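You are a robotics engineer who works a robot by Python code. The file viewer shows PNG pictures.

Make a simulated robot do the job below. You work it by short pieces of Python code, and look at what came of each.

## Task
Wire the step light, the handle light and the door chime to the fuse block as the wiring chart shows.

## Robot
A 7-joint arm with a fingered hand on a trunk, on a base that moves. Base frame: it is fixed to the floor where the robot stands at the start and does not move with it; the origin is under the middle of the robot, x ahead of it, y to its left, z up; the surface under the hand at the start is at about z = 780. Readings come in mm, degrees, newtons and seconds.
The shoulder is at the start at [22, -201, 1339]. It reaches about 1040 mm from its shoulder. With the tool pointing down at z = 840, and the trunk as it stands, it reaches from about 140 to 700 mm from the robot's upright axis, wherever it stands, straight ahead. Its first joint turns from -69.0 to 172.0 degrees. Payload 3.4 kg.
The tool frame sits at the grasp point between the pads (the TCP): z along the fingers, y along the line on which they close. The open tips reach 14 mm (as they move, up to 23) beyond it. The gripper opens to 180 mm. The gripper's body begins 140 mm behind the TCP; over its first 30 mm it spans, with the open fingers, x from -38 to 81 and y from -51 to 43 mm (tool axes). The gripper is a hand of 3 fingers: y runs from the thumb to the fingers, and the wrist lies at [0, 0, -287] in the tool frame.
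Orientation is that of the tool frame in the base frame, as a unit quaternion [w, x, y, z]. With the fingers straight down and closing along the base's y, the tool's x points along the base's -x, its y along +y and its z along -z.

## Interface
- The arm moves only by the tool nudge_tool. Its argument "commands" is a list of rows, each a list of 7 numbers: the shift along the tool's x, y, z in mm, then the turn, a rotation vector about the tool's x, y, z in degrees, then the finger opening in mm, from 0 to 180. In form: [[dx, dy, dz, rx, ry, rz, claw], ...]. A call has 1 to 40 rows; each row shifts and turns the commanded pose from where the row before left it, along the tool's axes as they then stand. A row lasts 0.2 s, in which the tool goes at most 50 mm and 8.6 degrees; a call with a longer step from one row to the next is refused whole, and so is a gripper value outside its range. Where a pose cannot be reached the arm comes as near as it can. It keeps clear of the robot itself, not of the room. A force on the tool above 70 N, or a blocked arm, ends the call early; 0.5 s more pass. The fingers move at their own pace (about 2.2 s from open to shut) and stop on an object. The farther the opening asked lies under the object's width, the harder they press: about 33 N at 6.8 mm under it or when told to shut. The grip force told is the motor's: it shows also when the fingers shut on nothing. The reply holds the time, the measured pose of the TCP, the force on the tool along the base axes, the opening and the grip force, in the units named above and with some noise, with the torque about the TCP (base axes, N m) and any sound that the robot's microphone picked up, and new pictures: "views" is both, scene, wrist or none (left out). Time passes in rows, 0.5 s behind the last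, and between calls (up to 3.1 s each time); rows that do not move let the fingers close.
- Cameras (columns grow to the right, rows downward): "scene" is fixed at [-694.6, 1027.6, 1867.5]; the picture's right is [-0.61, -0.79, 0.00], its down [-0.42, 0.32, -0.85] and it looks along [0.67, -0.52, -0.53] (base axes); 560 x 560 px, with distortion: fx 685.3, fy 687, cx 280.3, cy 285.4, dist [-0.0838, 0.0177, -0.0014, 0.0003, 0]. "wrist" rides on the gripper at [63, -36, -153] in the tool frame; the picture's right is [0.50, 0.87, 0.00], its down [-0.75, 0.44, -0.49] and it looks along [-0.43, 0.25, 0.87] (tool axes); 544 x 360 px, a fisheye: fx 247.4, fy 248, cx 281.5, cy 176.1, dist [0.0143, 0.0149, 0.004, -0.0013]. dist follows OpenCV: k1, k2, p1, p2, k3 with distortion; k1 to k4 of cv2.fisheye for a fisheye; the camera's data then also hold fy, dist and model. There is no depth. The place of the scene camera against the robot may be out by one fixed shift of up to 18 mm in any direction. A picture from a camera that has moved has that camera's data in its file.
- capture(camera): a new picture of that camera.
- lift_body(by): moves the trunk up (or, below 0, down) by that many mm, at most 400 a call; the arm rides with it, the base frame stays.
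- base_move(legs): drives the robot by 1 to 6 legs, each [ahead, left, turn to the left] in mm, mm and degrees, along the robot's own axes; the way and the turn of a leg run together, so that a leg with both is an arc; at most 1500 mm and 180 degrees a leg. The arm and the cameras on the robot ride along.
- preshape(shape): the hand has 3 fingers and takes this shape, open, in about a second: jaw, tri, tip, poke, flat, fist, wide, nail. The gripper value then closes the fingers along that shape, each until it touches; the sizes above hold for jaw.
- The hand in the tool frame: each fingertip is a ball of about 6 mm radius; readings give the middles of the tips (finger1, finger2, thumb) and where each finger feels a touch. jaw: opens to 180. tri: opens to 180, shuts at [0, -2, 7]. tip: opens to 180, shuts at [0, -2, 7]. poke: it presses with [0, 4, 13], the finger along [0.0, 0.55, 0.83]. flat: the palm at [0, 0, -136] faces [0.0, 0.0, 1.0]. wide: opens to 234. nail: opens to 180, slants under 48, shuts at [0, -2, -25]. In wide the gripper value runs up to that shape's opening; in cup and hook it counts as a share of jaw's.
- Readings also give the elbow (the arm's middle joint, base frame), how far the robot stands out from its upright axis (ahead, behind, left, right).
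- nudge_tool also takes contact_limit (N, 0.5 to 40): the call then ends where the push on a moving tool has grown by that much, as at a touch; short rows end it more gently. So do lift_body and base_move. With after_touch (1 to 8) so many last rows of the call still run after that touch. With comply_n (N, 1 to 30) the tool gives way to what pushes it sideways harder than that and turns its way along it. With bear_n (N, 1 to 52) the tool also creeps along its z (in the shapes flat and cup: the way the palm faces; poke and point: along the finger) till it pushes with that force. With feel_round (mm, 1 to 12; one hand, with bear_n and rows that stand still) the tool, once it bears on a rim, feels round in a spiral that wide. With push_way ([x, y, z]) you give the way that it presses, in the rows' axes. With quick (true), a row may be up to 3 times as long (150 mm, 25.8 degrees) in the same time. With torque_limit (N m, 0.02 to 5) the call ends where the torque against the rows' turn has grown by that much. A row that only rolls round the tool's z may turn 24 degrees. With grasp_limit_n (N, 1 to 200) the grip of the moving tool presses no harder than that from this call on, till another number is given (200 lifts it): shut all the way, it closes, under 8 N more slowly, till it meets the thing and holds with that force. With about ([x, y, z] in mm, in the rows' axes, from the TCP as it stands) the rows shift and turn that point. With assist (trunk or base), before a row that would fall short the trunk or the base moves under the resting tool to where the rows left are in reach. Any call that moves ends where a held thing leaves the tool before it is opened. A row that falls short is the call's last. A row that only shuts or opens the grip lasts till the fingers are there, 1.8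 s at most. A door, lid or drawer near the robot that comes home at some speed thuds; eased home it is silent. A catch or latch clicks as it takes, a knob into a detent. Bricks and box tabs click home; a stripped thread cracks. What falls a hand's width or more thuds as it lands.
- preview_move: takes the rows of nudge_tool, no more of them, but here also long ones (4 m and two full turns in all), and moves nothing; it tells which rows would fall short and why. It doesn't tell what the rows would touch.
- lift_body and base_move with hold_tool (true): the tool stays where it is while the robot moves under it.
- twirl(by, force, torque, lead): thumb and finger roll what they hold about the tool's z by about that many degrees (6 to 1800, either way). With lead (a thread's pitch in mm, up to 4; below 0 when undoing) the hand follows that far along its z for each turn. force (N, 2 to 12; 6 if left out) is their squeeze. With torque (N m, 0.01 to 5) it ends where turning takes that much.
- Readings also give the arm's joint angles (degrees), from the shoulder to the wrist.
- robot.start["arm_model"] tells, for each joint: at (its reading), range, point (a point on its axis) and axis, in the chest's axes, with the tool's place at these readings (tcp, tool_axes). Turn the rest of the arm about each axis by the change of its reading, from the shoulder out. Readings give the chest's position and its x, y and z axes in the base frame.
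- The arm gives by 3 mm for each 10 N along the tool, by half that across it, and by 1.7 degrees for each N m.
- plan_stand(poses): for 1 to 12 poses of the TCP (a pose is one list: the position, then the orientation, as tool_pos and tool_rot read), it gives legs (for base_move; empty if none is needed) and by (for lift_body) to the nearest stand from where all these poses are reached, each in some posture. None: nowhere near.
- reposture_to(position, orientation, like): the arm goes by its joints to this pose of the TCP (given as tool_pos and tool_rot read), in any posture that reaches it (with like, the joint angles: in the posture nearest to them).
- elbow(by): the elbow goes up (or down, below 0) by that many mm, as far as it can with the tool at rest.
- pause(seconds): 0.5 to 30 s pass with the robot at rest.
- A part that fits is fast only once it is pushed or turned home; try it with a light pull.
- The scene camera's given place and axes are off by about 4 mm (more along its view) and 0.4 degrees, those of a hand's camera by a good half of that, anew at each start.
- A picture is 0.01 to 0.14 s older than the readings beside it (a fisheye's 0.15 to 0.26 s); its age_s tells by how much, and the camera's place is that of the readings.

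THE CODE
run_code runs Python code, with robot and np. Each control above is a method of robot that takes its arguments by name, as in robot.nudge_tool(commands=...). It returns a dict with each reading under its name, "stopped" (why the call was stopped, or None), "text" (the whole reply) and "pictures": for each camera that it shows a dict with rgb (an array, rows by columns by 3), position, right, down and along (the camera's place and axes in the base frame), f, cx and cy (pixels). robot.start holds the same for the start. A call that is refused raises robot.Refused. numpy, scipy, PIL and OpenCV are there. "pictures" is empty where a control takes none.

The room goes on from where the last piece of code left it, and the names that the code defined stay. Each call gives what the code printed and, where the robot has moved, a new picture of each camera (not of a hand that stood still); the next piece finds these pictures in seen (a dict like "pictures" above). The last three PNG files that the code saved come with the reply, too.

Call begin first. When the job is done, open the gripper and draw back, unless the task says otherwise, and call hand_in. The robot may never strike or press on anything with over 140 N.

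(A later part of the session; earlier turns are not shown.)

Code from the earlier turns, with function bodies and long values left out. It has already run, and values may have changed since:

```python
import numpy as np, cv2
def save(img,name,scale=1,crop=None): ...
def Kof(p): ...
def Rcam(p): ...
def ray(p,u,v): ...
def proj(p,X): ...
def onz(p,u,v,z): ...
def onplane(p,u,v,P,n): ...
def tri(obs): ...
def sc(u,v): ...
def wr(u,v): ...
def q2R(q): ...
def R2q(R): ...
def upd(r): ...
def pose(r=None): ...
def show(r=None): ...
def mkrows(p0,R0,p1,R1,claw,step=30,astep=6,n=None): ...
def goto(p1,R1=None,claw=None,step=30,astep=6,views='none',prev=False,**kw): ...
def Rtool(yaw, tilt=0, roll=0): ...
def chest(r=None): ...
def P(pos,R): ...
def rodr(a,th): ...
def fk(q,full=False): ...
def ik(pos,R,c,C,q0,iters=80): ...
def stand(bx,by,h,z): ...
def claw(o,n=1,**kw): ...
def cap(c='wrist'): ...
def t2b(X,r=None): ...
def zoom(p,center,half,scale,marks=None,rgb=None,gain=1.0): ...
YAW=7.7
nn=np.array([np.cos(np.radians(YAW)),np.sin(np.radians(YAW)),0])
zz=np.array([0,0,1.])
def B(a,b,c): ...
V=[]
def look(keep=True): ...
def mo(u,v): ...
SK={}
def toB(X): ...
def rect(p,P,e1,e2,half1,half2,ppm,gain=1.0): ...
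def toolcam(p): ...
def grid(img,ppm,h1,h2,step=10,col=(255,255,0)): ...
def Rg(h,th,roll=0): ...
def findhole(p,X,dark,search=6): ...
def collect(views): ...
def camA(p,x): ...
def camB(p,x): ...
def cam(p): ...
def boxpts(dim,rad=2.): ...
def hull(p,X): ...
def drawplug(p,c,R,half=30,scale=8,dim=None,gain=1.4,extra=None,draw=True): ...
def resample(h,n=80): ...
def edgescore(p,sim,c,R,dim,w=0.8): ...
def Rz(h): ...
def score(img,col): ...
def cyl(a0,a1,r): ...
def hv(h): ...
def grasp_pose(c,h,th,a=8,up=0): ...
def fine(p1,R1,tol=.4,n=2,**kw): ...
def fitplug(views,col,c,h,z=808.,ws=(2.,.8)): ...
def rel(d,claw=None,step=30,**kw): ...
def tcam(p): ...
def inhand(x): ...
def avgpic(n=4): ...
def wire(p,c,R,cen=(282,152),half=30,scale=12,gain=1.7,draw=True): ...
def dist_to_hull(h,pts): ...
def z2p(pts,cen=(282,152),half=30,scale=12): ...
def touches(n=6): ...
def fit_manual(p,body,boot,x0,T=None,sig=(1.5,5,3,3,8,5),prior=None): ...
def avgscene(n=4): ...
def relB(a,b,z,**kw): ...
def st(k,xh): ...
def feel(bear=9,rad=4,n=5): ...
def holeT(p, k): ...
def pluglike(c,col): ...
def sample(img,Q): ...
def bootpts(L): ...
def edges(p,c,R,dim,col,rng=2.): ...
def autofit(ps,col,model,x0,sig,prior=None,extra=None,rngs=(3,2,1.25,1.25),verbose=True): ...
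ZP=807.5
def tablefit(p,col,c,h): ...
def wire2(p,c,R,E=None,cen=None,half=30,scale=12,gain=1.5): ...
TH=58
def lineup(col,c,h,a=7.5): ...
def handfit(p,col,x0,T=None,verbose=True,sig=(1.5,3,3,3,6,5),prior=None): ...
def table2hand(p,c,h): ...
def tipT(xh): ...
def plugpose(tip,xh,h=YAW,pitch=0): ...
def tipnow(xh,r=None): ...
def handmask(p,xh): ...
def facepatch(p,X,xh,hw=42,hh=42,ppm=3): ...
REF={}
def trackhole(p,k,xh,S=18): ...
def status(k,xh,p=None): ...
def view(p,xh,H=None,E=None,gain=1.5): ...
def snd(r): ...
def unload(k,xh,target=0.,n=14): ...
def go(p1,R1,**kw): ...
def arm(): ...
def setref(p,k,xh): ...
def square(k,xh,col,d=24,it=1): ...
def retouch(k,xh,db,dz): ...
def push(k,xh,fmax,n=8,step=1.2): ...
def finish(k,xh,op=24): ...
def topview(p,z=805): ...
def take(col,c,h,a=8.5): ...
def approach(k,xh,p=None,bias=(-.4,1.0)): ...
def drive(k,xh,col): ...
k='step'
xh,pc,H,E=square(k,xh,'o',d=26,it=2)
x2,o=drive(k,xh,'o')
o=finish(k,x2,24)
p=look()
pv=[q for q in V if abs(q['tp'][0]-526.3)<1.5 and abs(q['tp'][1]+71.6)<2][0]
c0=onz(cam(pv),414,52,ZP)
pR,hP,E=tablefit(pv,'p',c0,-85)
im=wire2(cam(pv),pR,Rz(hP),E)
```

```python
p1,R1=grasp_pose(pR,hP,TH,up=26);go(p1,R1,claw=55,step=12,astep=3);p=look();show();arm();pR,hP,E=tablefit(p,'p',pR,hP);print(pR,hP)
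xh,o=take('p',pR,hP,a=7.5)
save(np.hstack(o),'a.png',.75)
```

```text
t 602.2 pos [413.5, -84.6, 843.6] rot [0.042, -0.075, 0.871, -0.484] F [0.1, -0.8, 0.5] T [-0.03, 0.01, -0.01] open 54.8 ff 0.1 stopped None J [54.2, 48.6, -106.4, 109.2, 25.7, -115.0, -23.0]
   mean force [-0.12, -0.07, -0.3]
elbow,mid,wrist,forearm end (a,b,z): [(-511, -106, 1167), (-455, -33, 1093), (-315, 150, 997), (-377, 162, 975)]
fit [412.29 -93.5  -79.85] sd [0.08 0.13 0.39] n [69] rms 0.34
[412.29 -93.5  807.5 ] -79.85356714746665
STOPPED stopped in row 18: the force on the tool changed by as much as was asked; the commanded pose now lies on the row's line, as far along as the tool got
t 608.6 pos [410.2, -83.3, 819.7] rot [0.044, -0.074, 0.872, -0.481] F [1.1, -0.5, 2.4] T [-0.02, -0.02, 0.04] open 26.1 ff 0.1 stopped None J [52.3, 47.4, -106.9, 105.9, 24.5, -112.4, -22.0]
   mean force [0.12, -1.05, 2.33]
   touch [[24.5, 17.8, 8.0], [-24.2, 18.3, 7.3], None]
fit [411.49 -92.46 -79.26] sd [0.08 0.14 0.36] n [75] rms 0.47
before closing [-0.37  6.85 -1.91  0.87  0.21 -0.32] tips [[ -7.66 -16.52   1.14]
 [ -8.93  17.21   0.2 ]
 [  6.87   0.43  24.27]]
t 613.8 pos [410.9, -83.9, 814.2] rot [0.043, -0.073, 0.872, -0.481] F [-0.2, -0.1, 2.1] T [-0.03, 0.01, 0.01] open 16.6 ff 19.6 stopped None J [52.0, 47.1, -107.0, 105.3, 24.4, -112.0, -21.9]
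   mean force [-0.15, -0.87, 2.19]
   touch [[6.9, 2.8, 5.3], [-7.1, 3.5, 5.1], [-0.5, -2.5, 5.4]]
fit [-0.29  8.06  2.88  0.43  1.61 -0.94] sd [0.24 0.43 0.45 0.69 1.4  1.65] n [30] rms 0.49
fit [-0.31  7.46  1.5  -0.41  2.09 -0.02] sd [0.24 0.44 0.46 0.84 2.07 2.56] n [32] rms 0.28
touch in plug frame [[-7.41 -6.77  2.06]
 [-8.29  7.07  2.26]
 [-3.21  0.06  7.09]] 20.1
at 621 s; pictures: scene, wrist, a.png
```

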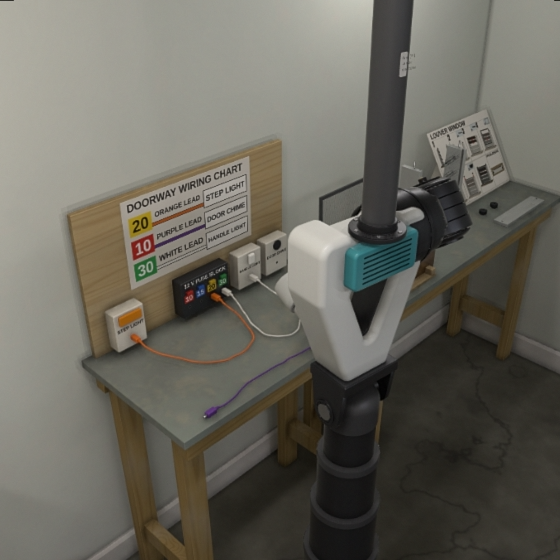

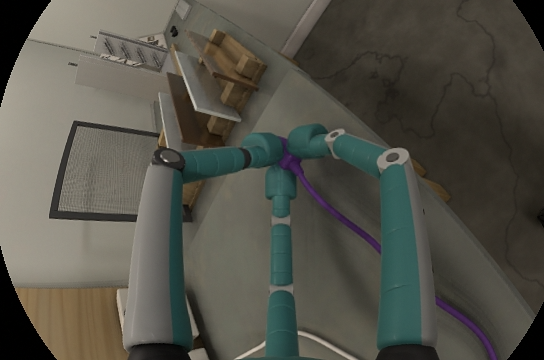

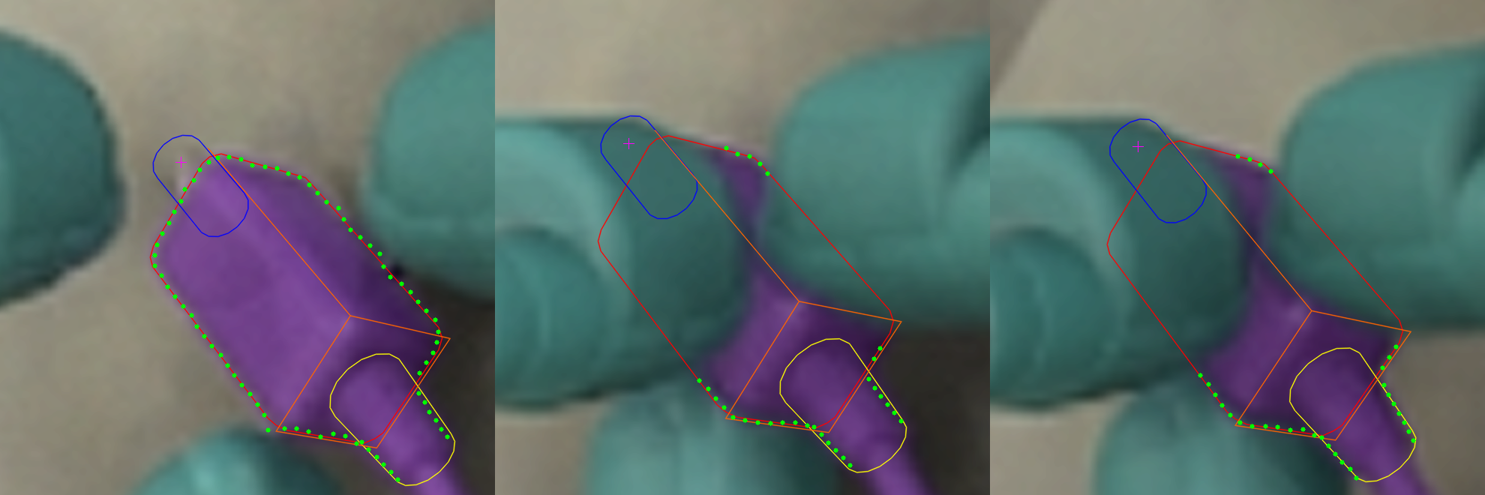

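```python
k='chime'
go(B(-235,-100,25),Rg(-55,TH),step=10,astep=3)
go(B(-140,-105,30),Rg(-20,TH),step=10,astep=3);show();arm();S_=cap('scene')
p1,R1=plugpose(SK[k]-40*nn+6*zz,xh);go(p1,R1,step=8,astep=3)
xh,pc,H,E=square(k,xh,'p',d=26,it=2);print(xh,toB(H)-toB(SK[k]));show();arm()
save(np.hstack([view(pc,xh,H,E),zoom(pc,(275,140),66,5,gain=1.5,marks=proj(cam(pc),H))]),'a.png')
save(np.clip(REF[k][0]*150+128,0,255).astype(np.uint8),'b.png',2)
```

```text
t 625.9 pos [579.3, -68.3, 873.3] rot [0.278, -0.504, 0.715, -0.397] F [0.1, 0.8, -0.2] T [0.05, -0.03, 0.0] open 14.1 ff 20.3 stopped None J [68.3, 65.4, -122.8, 105.6, -16.0, -58.9, -52.5]
   touch [[6.4, 4.4, 6.4], [-7.0, 5.4, 3.7], [-0.9, -2.5, 6.3]]
   joints allow a turn about the tool's z of [360.0, -130.0]
elbow,mid,wrist,forearm end (a,b,z): [(-575, -169, 1252), (-510, -137, 1159), (-357, 13, 1030), (-400, -9, 985)]
fit [-0.39  7.97  0.1  -1.32 -1.04  2.17] sd [0.27 0.5  0.5  0.85 2.62 3.05] n [29] rms 0.42
fit [-0.34  8.25  0.01 -1.54 -1.16  2.83] sd [0.27 0.51 0.52 0.86 2.75 3.24] n [29] rms 0.5
[-0.34  8.09  0.21 -1.35 -0.74  2.33] [-0.   -1.18  0.83]
t 638.6 pos [654.9, -61.5, 854.3] rot [-0.368, 0.664, -0.568, 0.318] F [-1.0, 0.6, -0.8] T [-0.01, -0.02, 0.0] open 14.3 ff 20.0 stopped None J [57.2, 65.1, -100.5, 76.0, -69.1, -11.8, -23.1]
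   mean force [0.42, 0.14, -0.08]
   touch [[6.5, 5.4, 5.7], [-7.3, 5.1, 6.1], [0.2, -0.9, 5.9]]
elbow,mid,wrist,forearm end (a,b,z): [(-583, -165, 1230), (-498, -187, 1151), (-309, -105, 1009), (-321, -166, 987)]
at 639 s; pictures: scene, wrist, a.png, b.png
```

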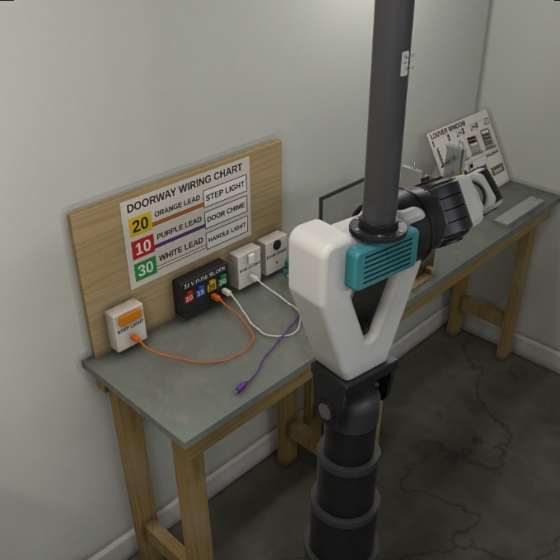

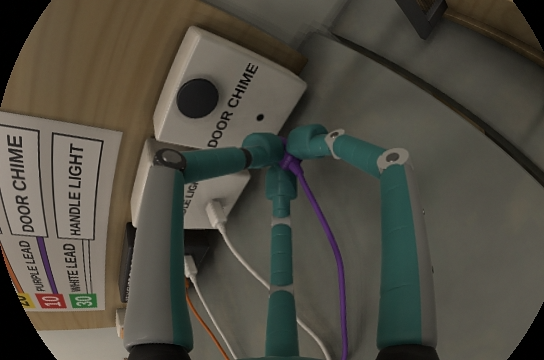

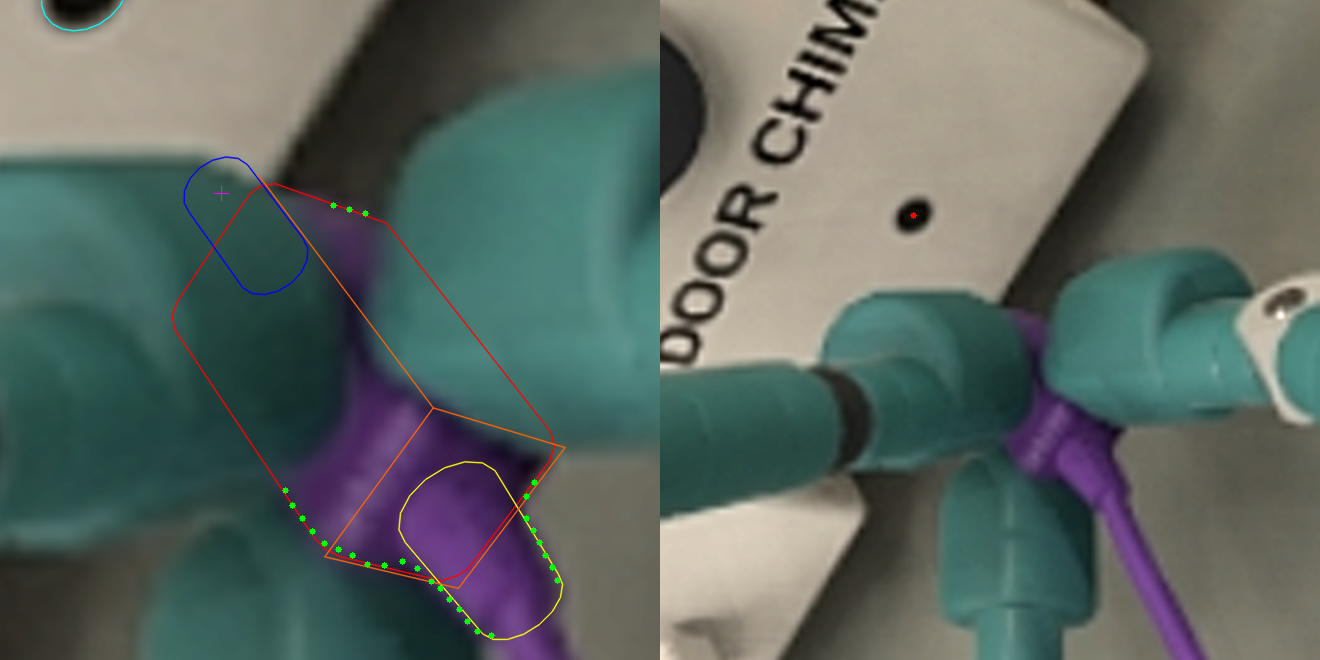

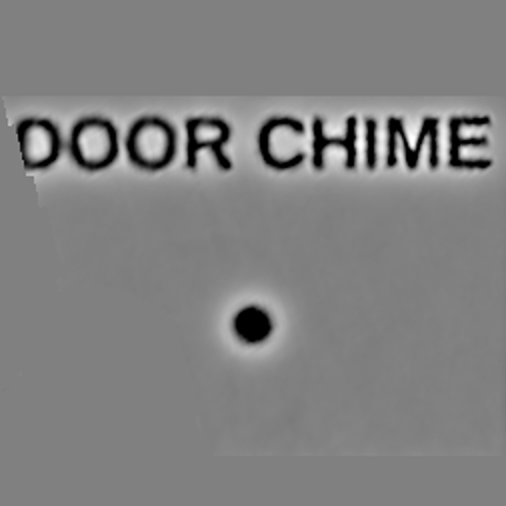

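```python
o=approach(k,xh,pc,bias=(-.7,1.3));save(np.hstack(o),'a.png')
```

```text
tip-hole 3D [-26.57   1.62  -0.76] in image [ 13.82 -23.42] ncc 0.97 F [ 0.43  0.08 -0.08] ff 20.0
tip-hole 3D [-4.24 -1.47  1.57] in image [ 0.48 -2.03] ncc 0.93 F [-0.1   0.32 -0.03] ff 19.8
tip-hole 3D [-3.31 -0.34  0.51] in image [ 1.18 -2.3 ] ncc 0.91 F [ 0.32  0.08 -0.02] ff 20.5
tip-hole 3D [-3.45 -0.3   0.48] in image [ 1.28 -2.46] ncc 0.91 F [-0.14 -0.05 -0.07] ff 20.2
STOPPED stopped in row 16: the force on the tool changed by as much as was asked; the commanded pose now lies on the row's line, as far along as the tool got
tip-hole 3D [ 0.39 -1.54  2.78] in image [-1.72  3.11] ncc 0.90 F [-0.36  0.11 -0.1 ] ff 19.6
at 647 s; pictures: scene, wrist, a.png
```

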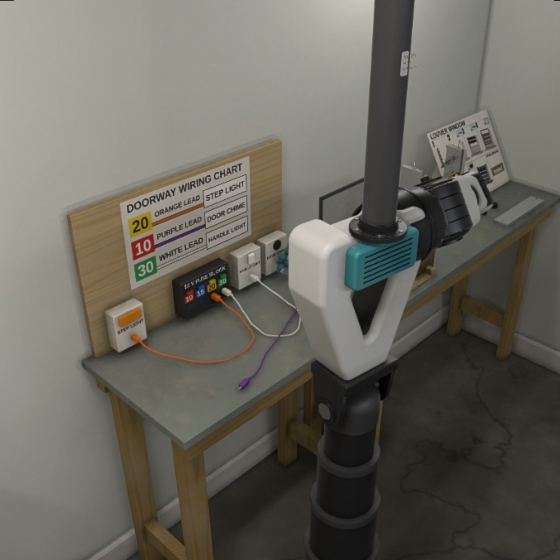

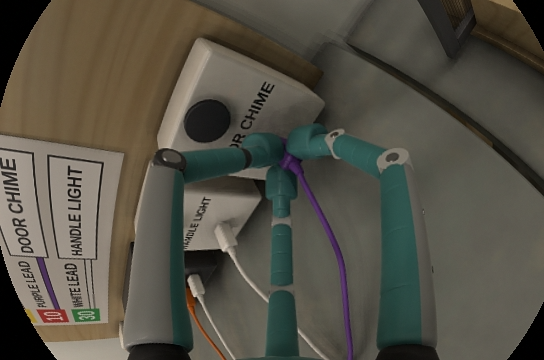

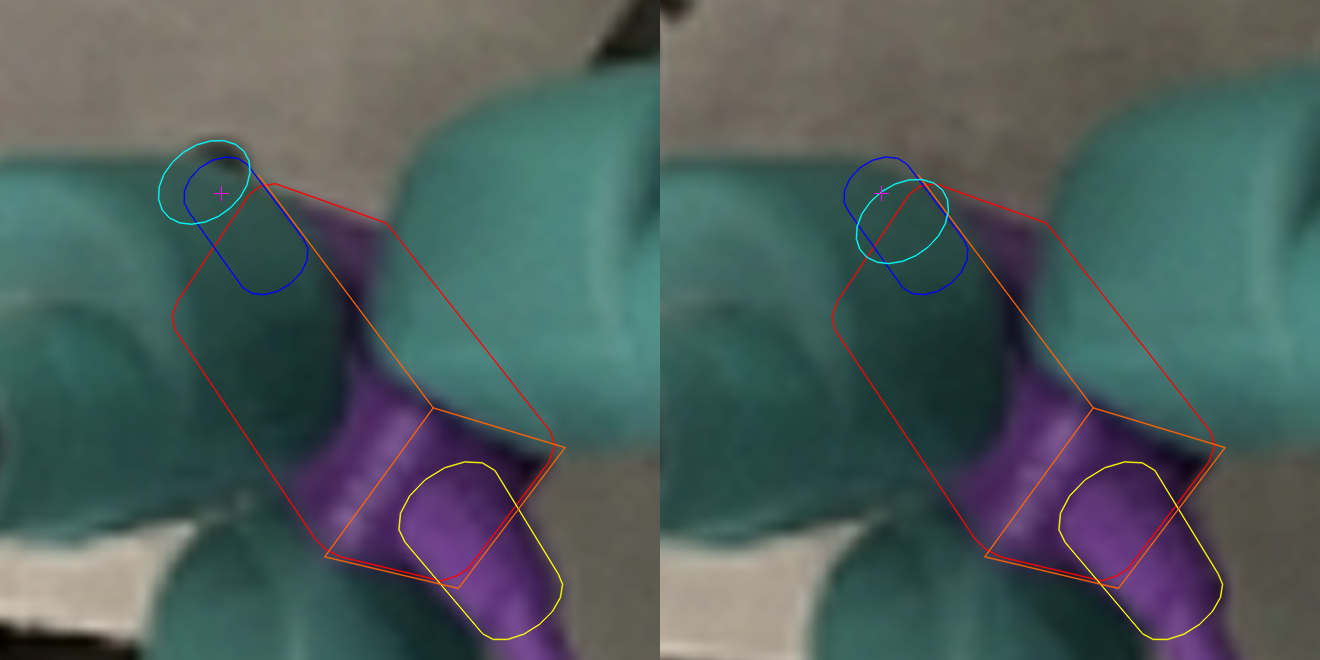

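```python
p,H,d3,di,F,sn=push(k,xh,4.)
x2,o=drive(k,xh,'p');save(np.hstack(o),'a.png')
```

```text
tip-hole 3D [ 0.39 -1.2   2.5 ] in image [-1.38  2.83] ncc 0.90 F [ 0.3  -0.15 -0.06] ff 20.1
tip-hole 3D [ 0.54 -1.34  2.63] in image [-1.58  3.1 ] ncc 0.89 F [-1.86 -0.26  0.05] ff 19.8
tip-hole 3D [ 1.14 -1.33  2.86] in image [-1.86  3.83] ncc 0.90 F [-3.21 -0.27  0.35] ff 20.1
tip-hole 3D [ 4.39 -0.64  1.07] in image [-2.66  4.84] ncc 0.87 F [-4.68 -0.07  0.66] ff 20.1
tip-hole 3D [ 4.51 -0.6   1.03] in image [-2.67  4.9 ] ncc 0.88 F [-5.14 -0.06  1.05] ff 19.7
tip-hole 3D [ 3.2  -1.23  2.34] in image [-2.7   5.08] ncc 0.89 F [-5.21  0.1   1.01] ff 19.7
tip-hole 3D [ 3.5  -1.29  2.32] in image [-2.9   5.31] ncc 0.90 F [-6.03  0.35  1.13] ff 20.3
tip-hole 3D [ 4.75 -1.24  1.47] in image [-3.44  5.54] ncc 0.89 F [-6.89  0.32  1.29] ff 20.1
tip-hole 3D [ 5.31 -1.26  1.82] in image [-3.72  6.39] ncc 0.90 F [-8.38  0.59  1.7 ] ff 20.8
fit [-0.35  6.33  0.46 -0.1  -0.64  4.28] sd [0.34 0.49 0.5  1.2  2.71 3.08] n [29] rms 0.58
tip-hole 3D [ 5.31 -1.3   1.88] in image [-3.76  6.45] ncc 0.91 F [-8.33  0.42  0.9 ] ff 19.9
tip-hole 3D [ 5.82 -1.26  1.33] in image [-3.96  6.34] ncc 0.91 F [-9.71  0.34  1.3 ] ff 19.5
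tip-hole 3D [ 6.17 -1.67  2.05] in image [-4.52  7.37] ncc 0.90 F [-11.19   0.45   1.85] ff 19.8
tip-hole 3D [ 6.82 -1.61  1.81] in image [-4.77  7.69] ncc 0.91 F [-12.92   0.83   2.12] ff 20.5
   >> heard: snap
tip-hole 3D [ 9.55 -1.27  1.64] in image [-5.66  9.87] ncc 0.90 F [-9.31  0.51  0.81] ff 20.5
tip-hole 3D [ 9.97 -1.22  1.94] in image [-5.84 10.52] ncc 0.88 F [-10.09   0.53   1.12] ff 20.5
tip-hole 3D [10.42 -1.31  1.72] in image [-6.16 10.72] ncc 0.90 F [-12.38   1.28   0.9 ] ff 20.0
tip-hole 3D [10.83 -1.13  1.23] in image [-6.17 10.62] ncc 0.91 F [-13.55   0.71   1.26] ff 20.0
tip-hole 3D [12.82 -0.4  -0.43] in image [-6.37 10.69] ncc 0.88 F [-14.21   0.72   1.71] ff 19.9
fit [-0.05  5.61 -0.35 -1.41  2.63  4.  ] sd [0.28 0.49 0.5  1.21 3.41 2.87] n [28] rms 0.55
tip-hole 3D [10.32 -0.25  0.3 ] in image [-5.16  9.36] ncc 0.88 F [-14.21   0.72   1.71] ff 19.9
at 669 s; pictures: scene, wrist, a.png
```

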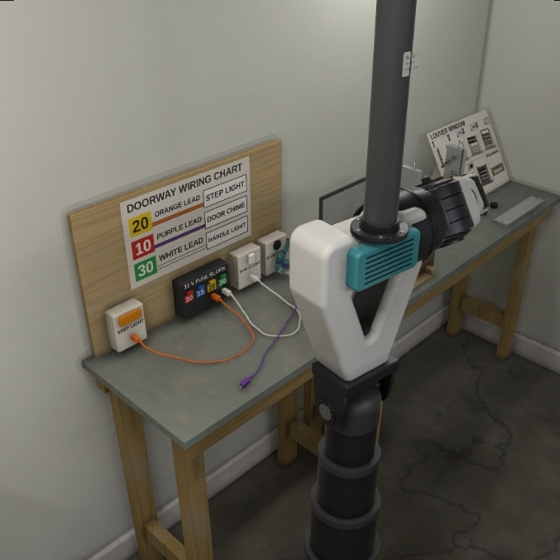

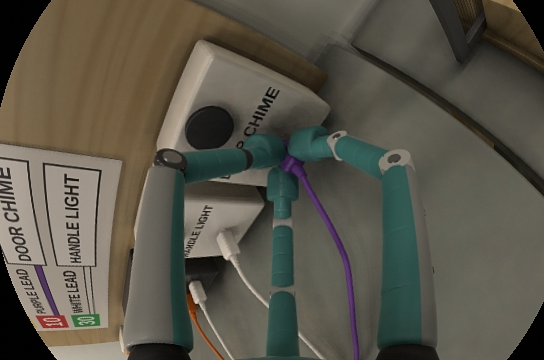

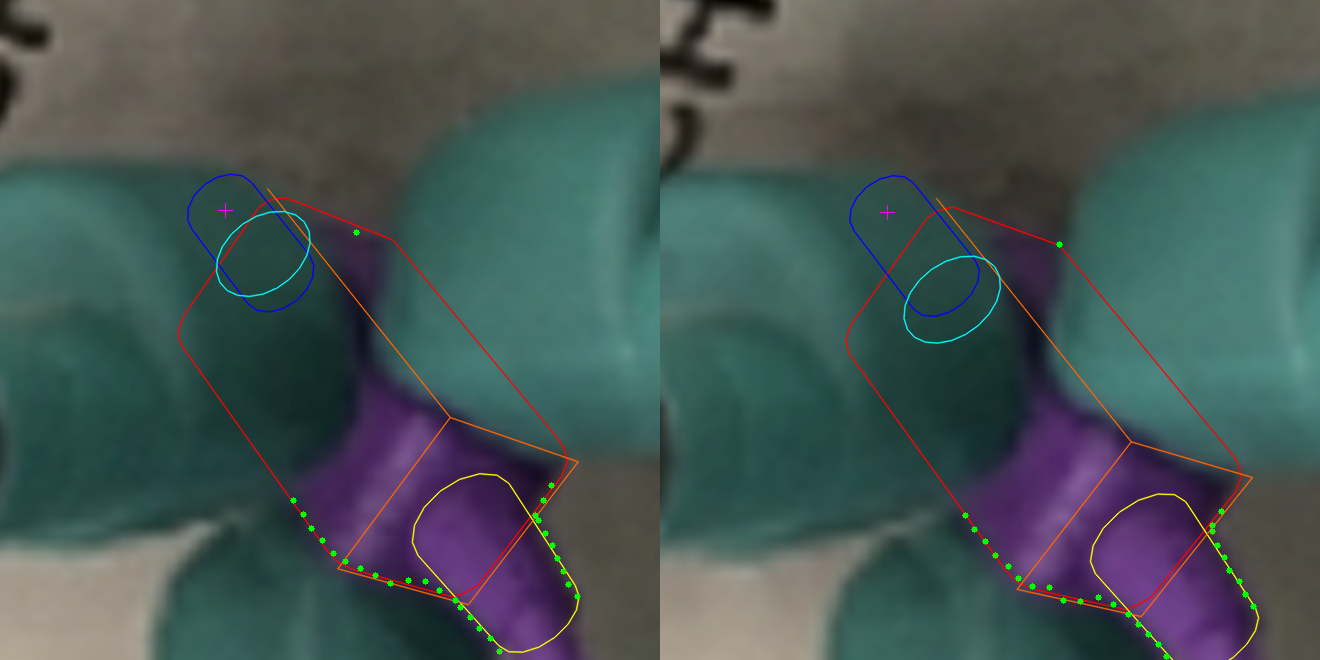

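```python
o=finish(k,x2,24);save(np.hstack(o),'a.png')
c0=onz(cap('scene'),245,383,ZP+3);print(c0,toB(c0))
go(B(-170,100,90),Rg(30,TH),claw=60,step=20,astep=4);show();arm()
p1,R1=grasp_pose(np.r_[c0[:2],ZP],105,TH,up=55);go(p1,R1,claw=70,step=15,astep=4);p=look();show();arm()
```

```text
tip-hole 3D [10.32 -0.24  0.25] in image [-5.14  9.31] ncc 0.89 F [-14.07   0.81   1.5 ] ff 20.0
tip-hole 3D [10.1   0.32  0.67] in image [-4.5   9.46] ncc 0.89 F [-10.4    0.29  -0.31] ff 21.1
tip-hole 3D [ 8.56 -0.02  1.31] in image [-4.03  8.77] ncc 0.92 F [-4.92 -0.64 -1.61] ff 20.4
tip-hole 3D [7.2  0.05 2.36] in image [-3.32  8.57] ncc 0.91 F [ 0.74 -1.98 -2.3 ] ff 19.8
tip-hole 3D [6.99 0.07 2.26] in image [-3.2   8.29] ncc 0.91 F [ 2.4  -1.78 -2.06] ff 20.1
tip-hole 3D [ 6.97 -0.05  2.13] in image [-3.29  8.13] ncc 0.89 F [ 0.9  -0.62 -0.01] ff 20.1
t 679.0 pos [690.2, -57.5, 854.6] rot [-0.368, 0.664, -0.57, 0.316] F [-0.2, -0.8, -0.8] T [0.01, -0.03, 0.01] open 24.2 ff 0.0 stopped None J [56.5, 61.1, -95.3, 69.5, -76.9, -6.8, -16.4]
   mean force [0.01, 0.21, -0.17]
[361.34 318.06 810.5 ] [-304.19  307.59  -34.5 ]
t 687.5 pos [522.6, 131.4, 934.0] rot [-0.418, 0.758, -0.438, 0.242] F [-0.6, 0.0, 0.1] T [0.02, -0.01, -0.03] open 60.3 ff 0.1 stopped None J [73.0, 73.8, -121.0, 112.7, -46.7, -18.7, -59.2]
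   joints allow a turn about the tool's z of [360.0, -130.0]
elbow,mid,wrist,forearm end (a,b,z): [(-620, -186, 1283), (-545, -154, 1198), (-396, 15, 1090), (-411, -27, 1042)]
t 693.8 pos [361.1, 309.4, 873.1] rot [-0.482, 0.866, 0.116, -0.063] F [-0.4, 0.0, -0.6] T [0.0, 0.0, 0.01] open 69.1 ff 0.0 stopped None J [30.8, 49.5, -61.1, 88.1, -62.1, 62.4, -98.1]
   mean force [0.48, -0.22, -0.02]
elbow,mid,wrist,forearm end (a,b,z): [(-579, -102, 1114), (-478, -78, 1056), (-274, 62, 1028), (-278, 26, 973)]
at 694 s; pictures: scene, wrist, a.png
```

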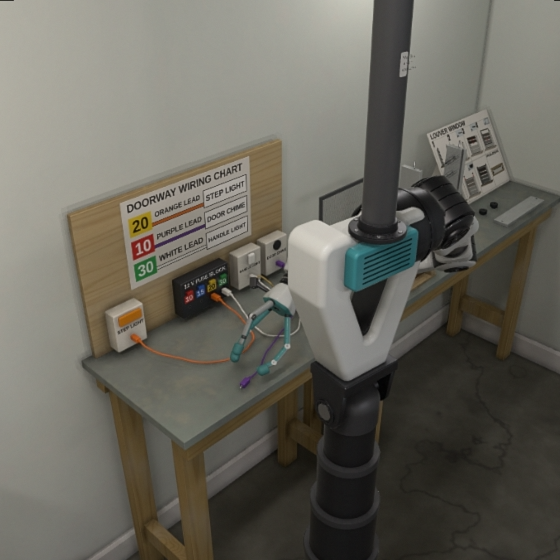

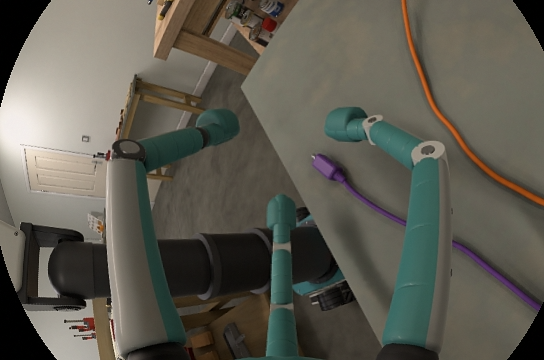

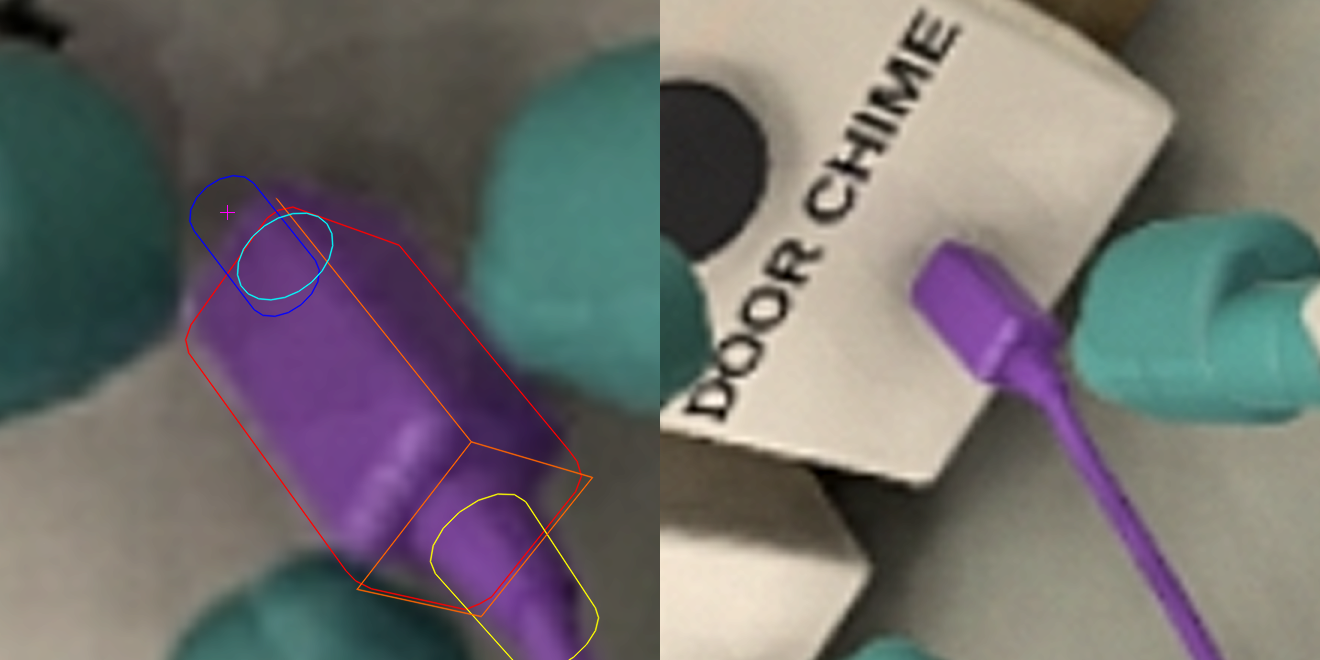

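```python
c0=onz(cam(p),325,167,ZP);pL,hP,E=tablefit(p,'p',c0,108);print(pL,hP,toB(pL));im=wire2(cam(p),pL,Rz(hP),E)
p1,R1=grasp_pose(pL,hP,TH,up=26);go(p1,R1,claw=55,step=10,astep=3);p=look();show();arm();pL,hP,E=tablefit(p,'p',pL,hP);print(pL,hP)
save(np.hstack([im,wire2(cam(p),pL,Rz(hP),E)]),'a.png')
```

```text
fit [355.38 318.76 112.3 ] sd [0.13 0.16 0.48] n [72] rms 0.77
[355.38 318.76 807.5 ] 112.30444783428736 [-310.01  309.08  -37.5 ]
t 695.5 pos [359.1, 310.1, 843.3] rot [-0.474, 0.859, 0.169, -0.093] F [0.3, -0.7, -0.2] T [0.02, 0.01, 0.01] open 56.2 ff 0.0 stopped None J [33.3, 44.5, -63.5, 79.8, -63.3, 69.1, -104.2]
   mean force [0.13, -0.05, -0.26]
elbow,mid,wrist,forearm end (a,b,z): [(-554, -80, 1100), (-455, -61, 1039), (-247, 71, 1000), (-254, 34, 946)]
fit [356.14 316.85 112.56] sd [0.11 0.14 0.4 ] n [64] rms 0.44
[356.14 316.85 807.5 ] 112.56444248354667
at 696 s; pictures: scene, wrist, a.png
```

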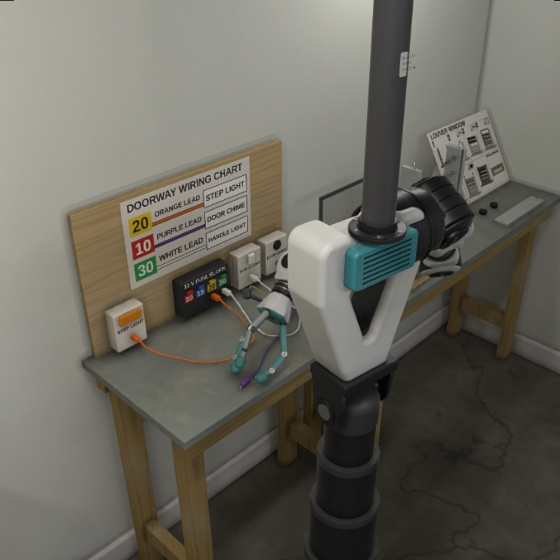

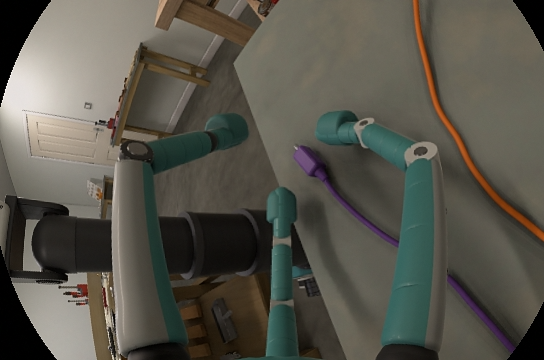

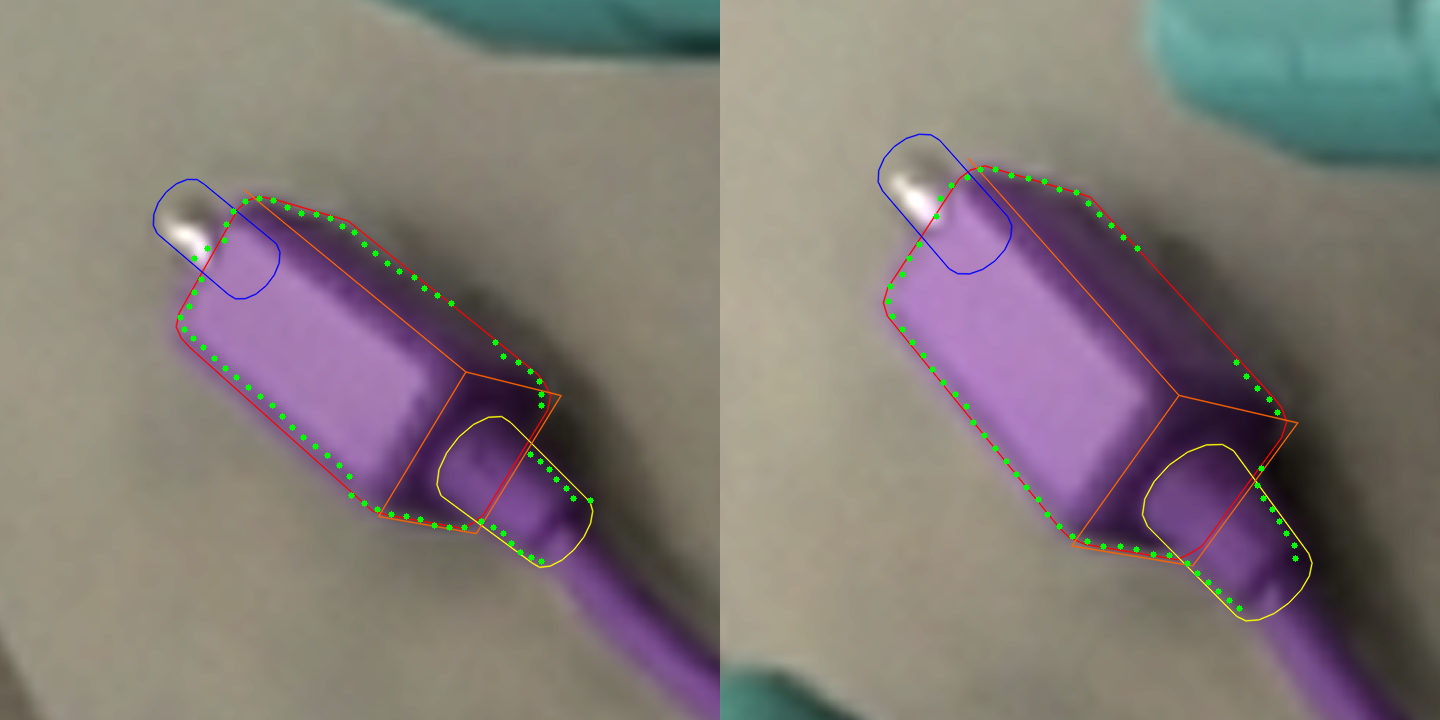

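```python
xh,o=take('p',pL,hP,a=7.5)
save(np.hstack(o),'a.png',.75)
```

```text
STOPPED stopped in row 18: the force on the tool changed by as much as was asked; the commanded pose now lies on the row's line, as far along as the tool got
t 701.7 pos [361.2, 309.9, 817.9] rot [-0.476, 0.857, 0.171, -0.096] F [-0.9, 0.0, 3.4] T [-0.04, 0.0, -0.01] open 24.7 ff 0.1 stopped None J [32.6, 42.4, -63.9, 75.0, -63.2, 69.9, -107.9]
   mean force [-0.44, 0.17, 2.78]
   touch [[23.1, 17.5, 6.8], [-24.2, 17.5, 8.0], None]
fit [357.67 318.01 113.76] sd [0.11 0.14 0.37] n [66] rms 0.5
before closing [ 0.12  6.39 -0.17  1.13 -0.12 -0.1 ] tips [[ -8.04 -16.06  -1.64]
 [ -6.34  16.51  -1.41]
 [  6.48  -0.09  22.54]]
t 707.2 pos [360.9, 311.6, 815.2] rot [-0.475, 0.858, 0.17, -0.096] F [0.7, -0.6, 1.9] T [0.03, -0.02, 0.02] open 16.0 ff 19.3 stopped None J [32.4, 42.0, -63.9, 74.5, -63.2, 69.8, -108.3]
   mean force [-0.15, 0.12, 1.75]
   touch [[6.1, 3.6, 5.4], [-8.5, 4.1, 5.3], [-0.4, -1.9, 5.2]]
fit [ 0.5   8.02  1.67  1.02  1.56 -0.65] sd [0.26 0.45 0.47 0.86 1.59 1.64] n [27] rms 0.59
fit [ 0.29  7.48  1.6   0.44  0.5  -0.19] sd [0.25 0.46 0.48 0.99 2.18 2.81] n [30] rms 0.41
touch in plug frame [[-7.85 -6.86  2.11]
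 [-8.33  7.25  1.79]
 [-3.55 -0.28  7.18]] 20.1
at 714 s; pictures: scene, wrist, a.png
```

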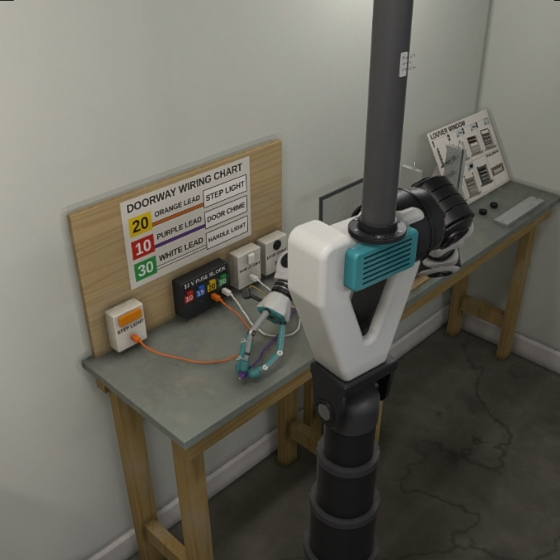

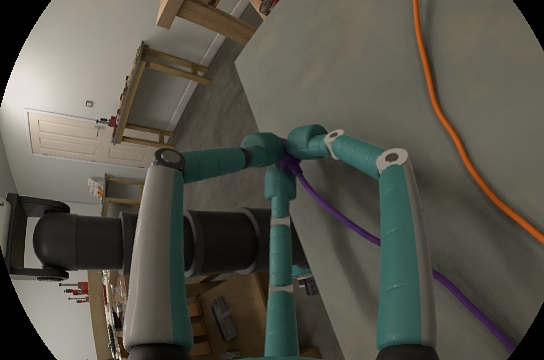

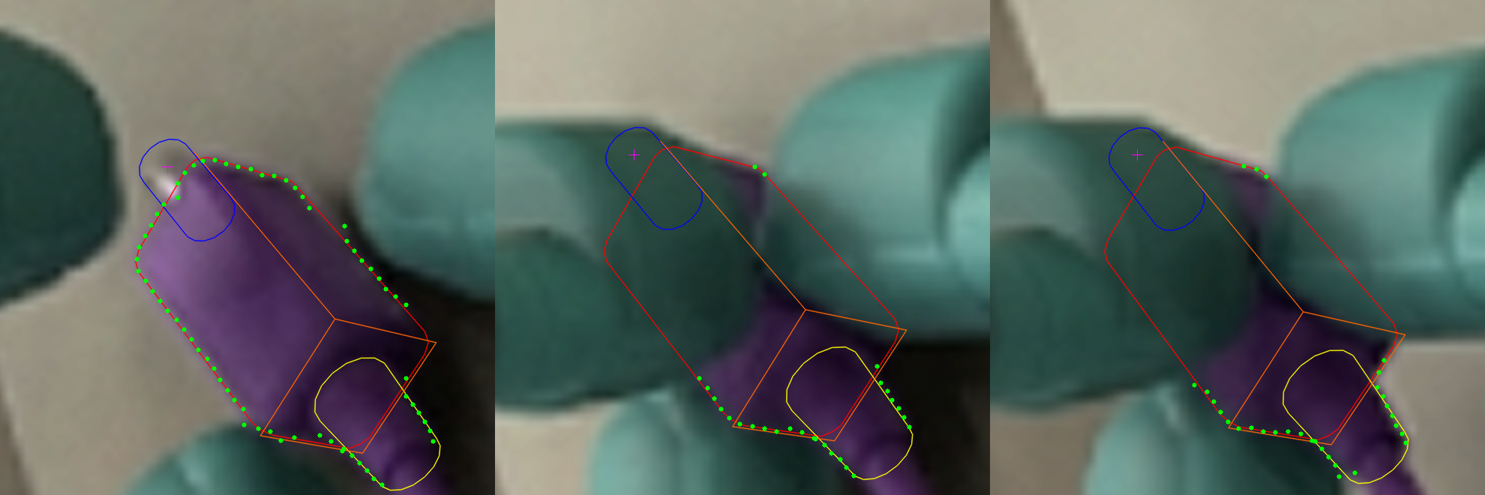

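```python
k='f10'
r1=go(B(-255,262,40),Rg(95,TH),step=10,astep=3);show()
r2=go(B(-170,240,45),Rg(55,TH),step=10,astep=3);show();arm()
r3=go(B(-105,226,25),Rg(YAW+3,TH),step=10,astep=3);show();arm()
pc=avgpic(3);xa,E=handfit(pc,'p',xh,touches(4));im=view(pc,xa,None,E,gain=2)
save(im,'a.png')
```

```text
t 716.2 pos [415.2, 278.6, 885.2] rot [-0.488, 0.872, 0.038, -0.022] F [-0.1, -0.3, -0.6] T [0.04, -0.01, 0.04] open 14.4 ff 19.9 stopped None J [29.7, 51.6, -57.1, 86.4, -59.6, 58.5, -95.2]
   touch [[5.8, 5.7, 6.6], [-7.8, 4.6, 4.8], [-0.4, -1.9, 6.5]]
   joints allow a turn about the tool's z of [310.0, -80.0]
t 720.3 pos [502.9, 270.4, 891.0] rot [-0.46, 0.835, -0.262, 0.148] F [0.1, -0.2, -0.8] T [0.03, -0.01, -0.04] open 13.6 ff 20.5 stopped None J [29.7, 57.8, -63.2, 99.5, -80.7, 16.9, -50.6]
   touch [[7.3, 4.6, 6.2], [-7.4, 4.5, 4.6], [0.3, -2.1, 7.4]]
   joints allow a turn about the tool's z of [360.0, -120.0]
elbow,mid,wrist,forearm end (a,b,z): [(-610, -134, 1147), (-512, -102, 1090), (-335, 70, 1047), (-322, 21, 1004)]
t 726.0 pos [569.8, 263.0, 870.1] rot [-0.374, 0.674, -0.558, 0.308] F [-0.3, 1.2, -0.4] T [-0.01, 0.02, 0.01] open 13.5 ff 19.9 stopped None J [41.6, 44.1, -92.3, 108.5, -21.3, -57.4, -85.1]
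   touch [[6.1, 4.9, 4.8], [-8.4, 5.5, 4.8], [-0.4, -0.9, 5.6]]
   joints allow a turn about the tool's z of [240.0, -120.0]
elbow,mid,wrist,forearm end (a,b,z): [(-530, -77, 1114), (-471, 4, 1052), (-347, 219, 1023), (-381, 211, 967)]
fit [ 0.44  8.13 -0.2   0.12 -2.81  3.55] sd [0.27 0.54 0.55 0.95 2.91 3.07] n [29] rms 0.69
at 730 s; pictures: scene, wrist, a.png
```

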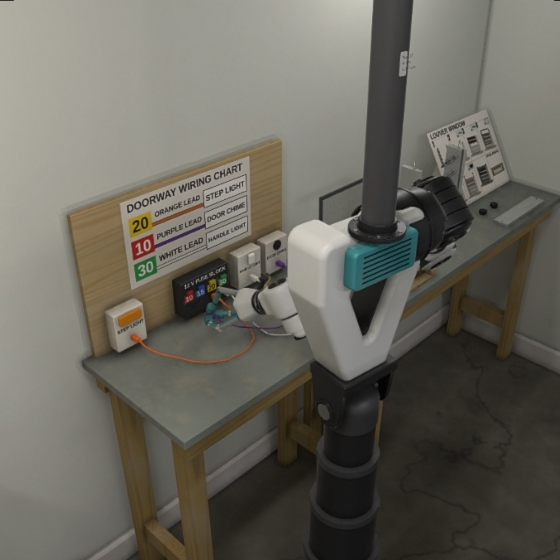

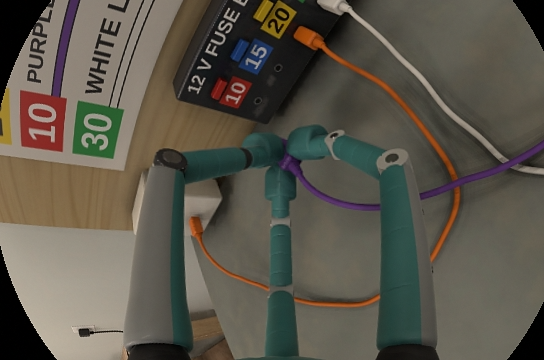

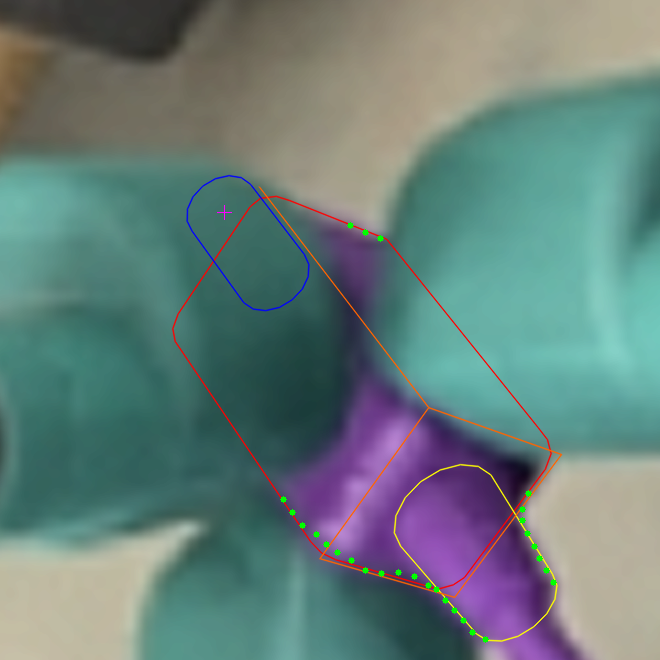

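```python
xh=.7*xa+.3*xh
p1,R1=plugpose(SK[k]-28*nn,xh);go(p1,R1,step=6,astep=2)
pc=avgpic(3);x2,E=handfit(pc,'p',xh,touches(4));xh=.6*xh+.4*x2;H=setref(pc,k,xh);print(xh,toB(H)-toB(SK[k]))
save(np.hstack([view(pc,xh,H,E,gain=2),zoom(pc,(275,140),66,5,gain=2,marks=proj(cam(pc),H))]),'b.png')
o=approach(k,xh,pc,bias=(-.8,1.4));save(np.hstack(o),'a.png')
```

```text
fit [ 0.34  8.4  -0.3  -1.02 -1.72  3.57] sd [0.27 0.52 0.54 0.87 2.89 3.06] n [30] rms 0.62
[ 0.37  8.12  0.08 -0.28 -1.78  2.89] [ 0.   -0.29 -1.26]
tip-hole 3D [-26.21   0.28  -0.51] in image [ 11.46 -21.6 ] ncc 1.00 F [-0.26 -0.13 -0.42] ff 20.1
tip-hole 3D [-3.15 -0.34  1.17] in image [ 1.01 -1.37] ncc 0.91 F [ 0.13  0.04 -0.06] ff 19.9
STOPPED stopped in row 14: the force on the tool changed by as much as was asked; the commanded pose now lies on the row's line, as far along as the tool got
tip-hole 3D [ 0.28 -0.92  2.76] in image [-1.04  2.99] ncc 0.89 F [ 0.2  -0.79 -0.78] ff 19.9
at 741 s; pictures: scene, wrist, b.png, a.png
```

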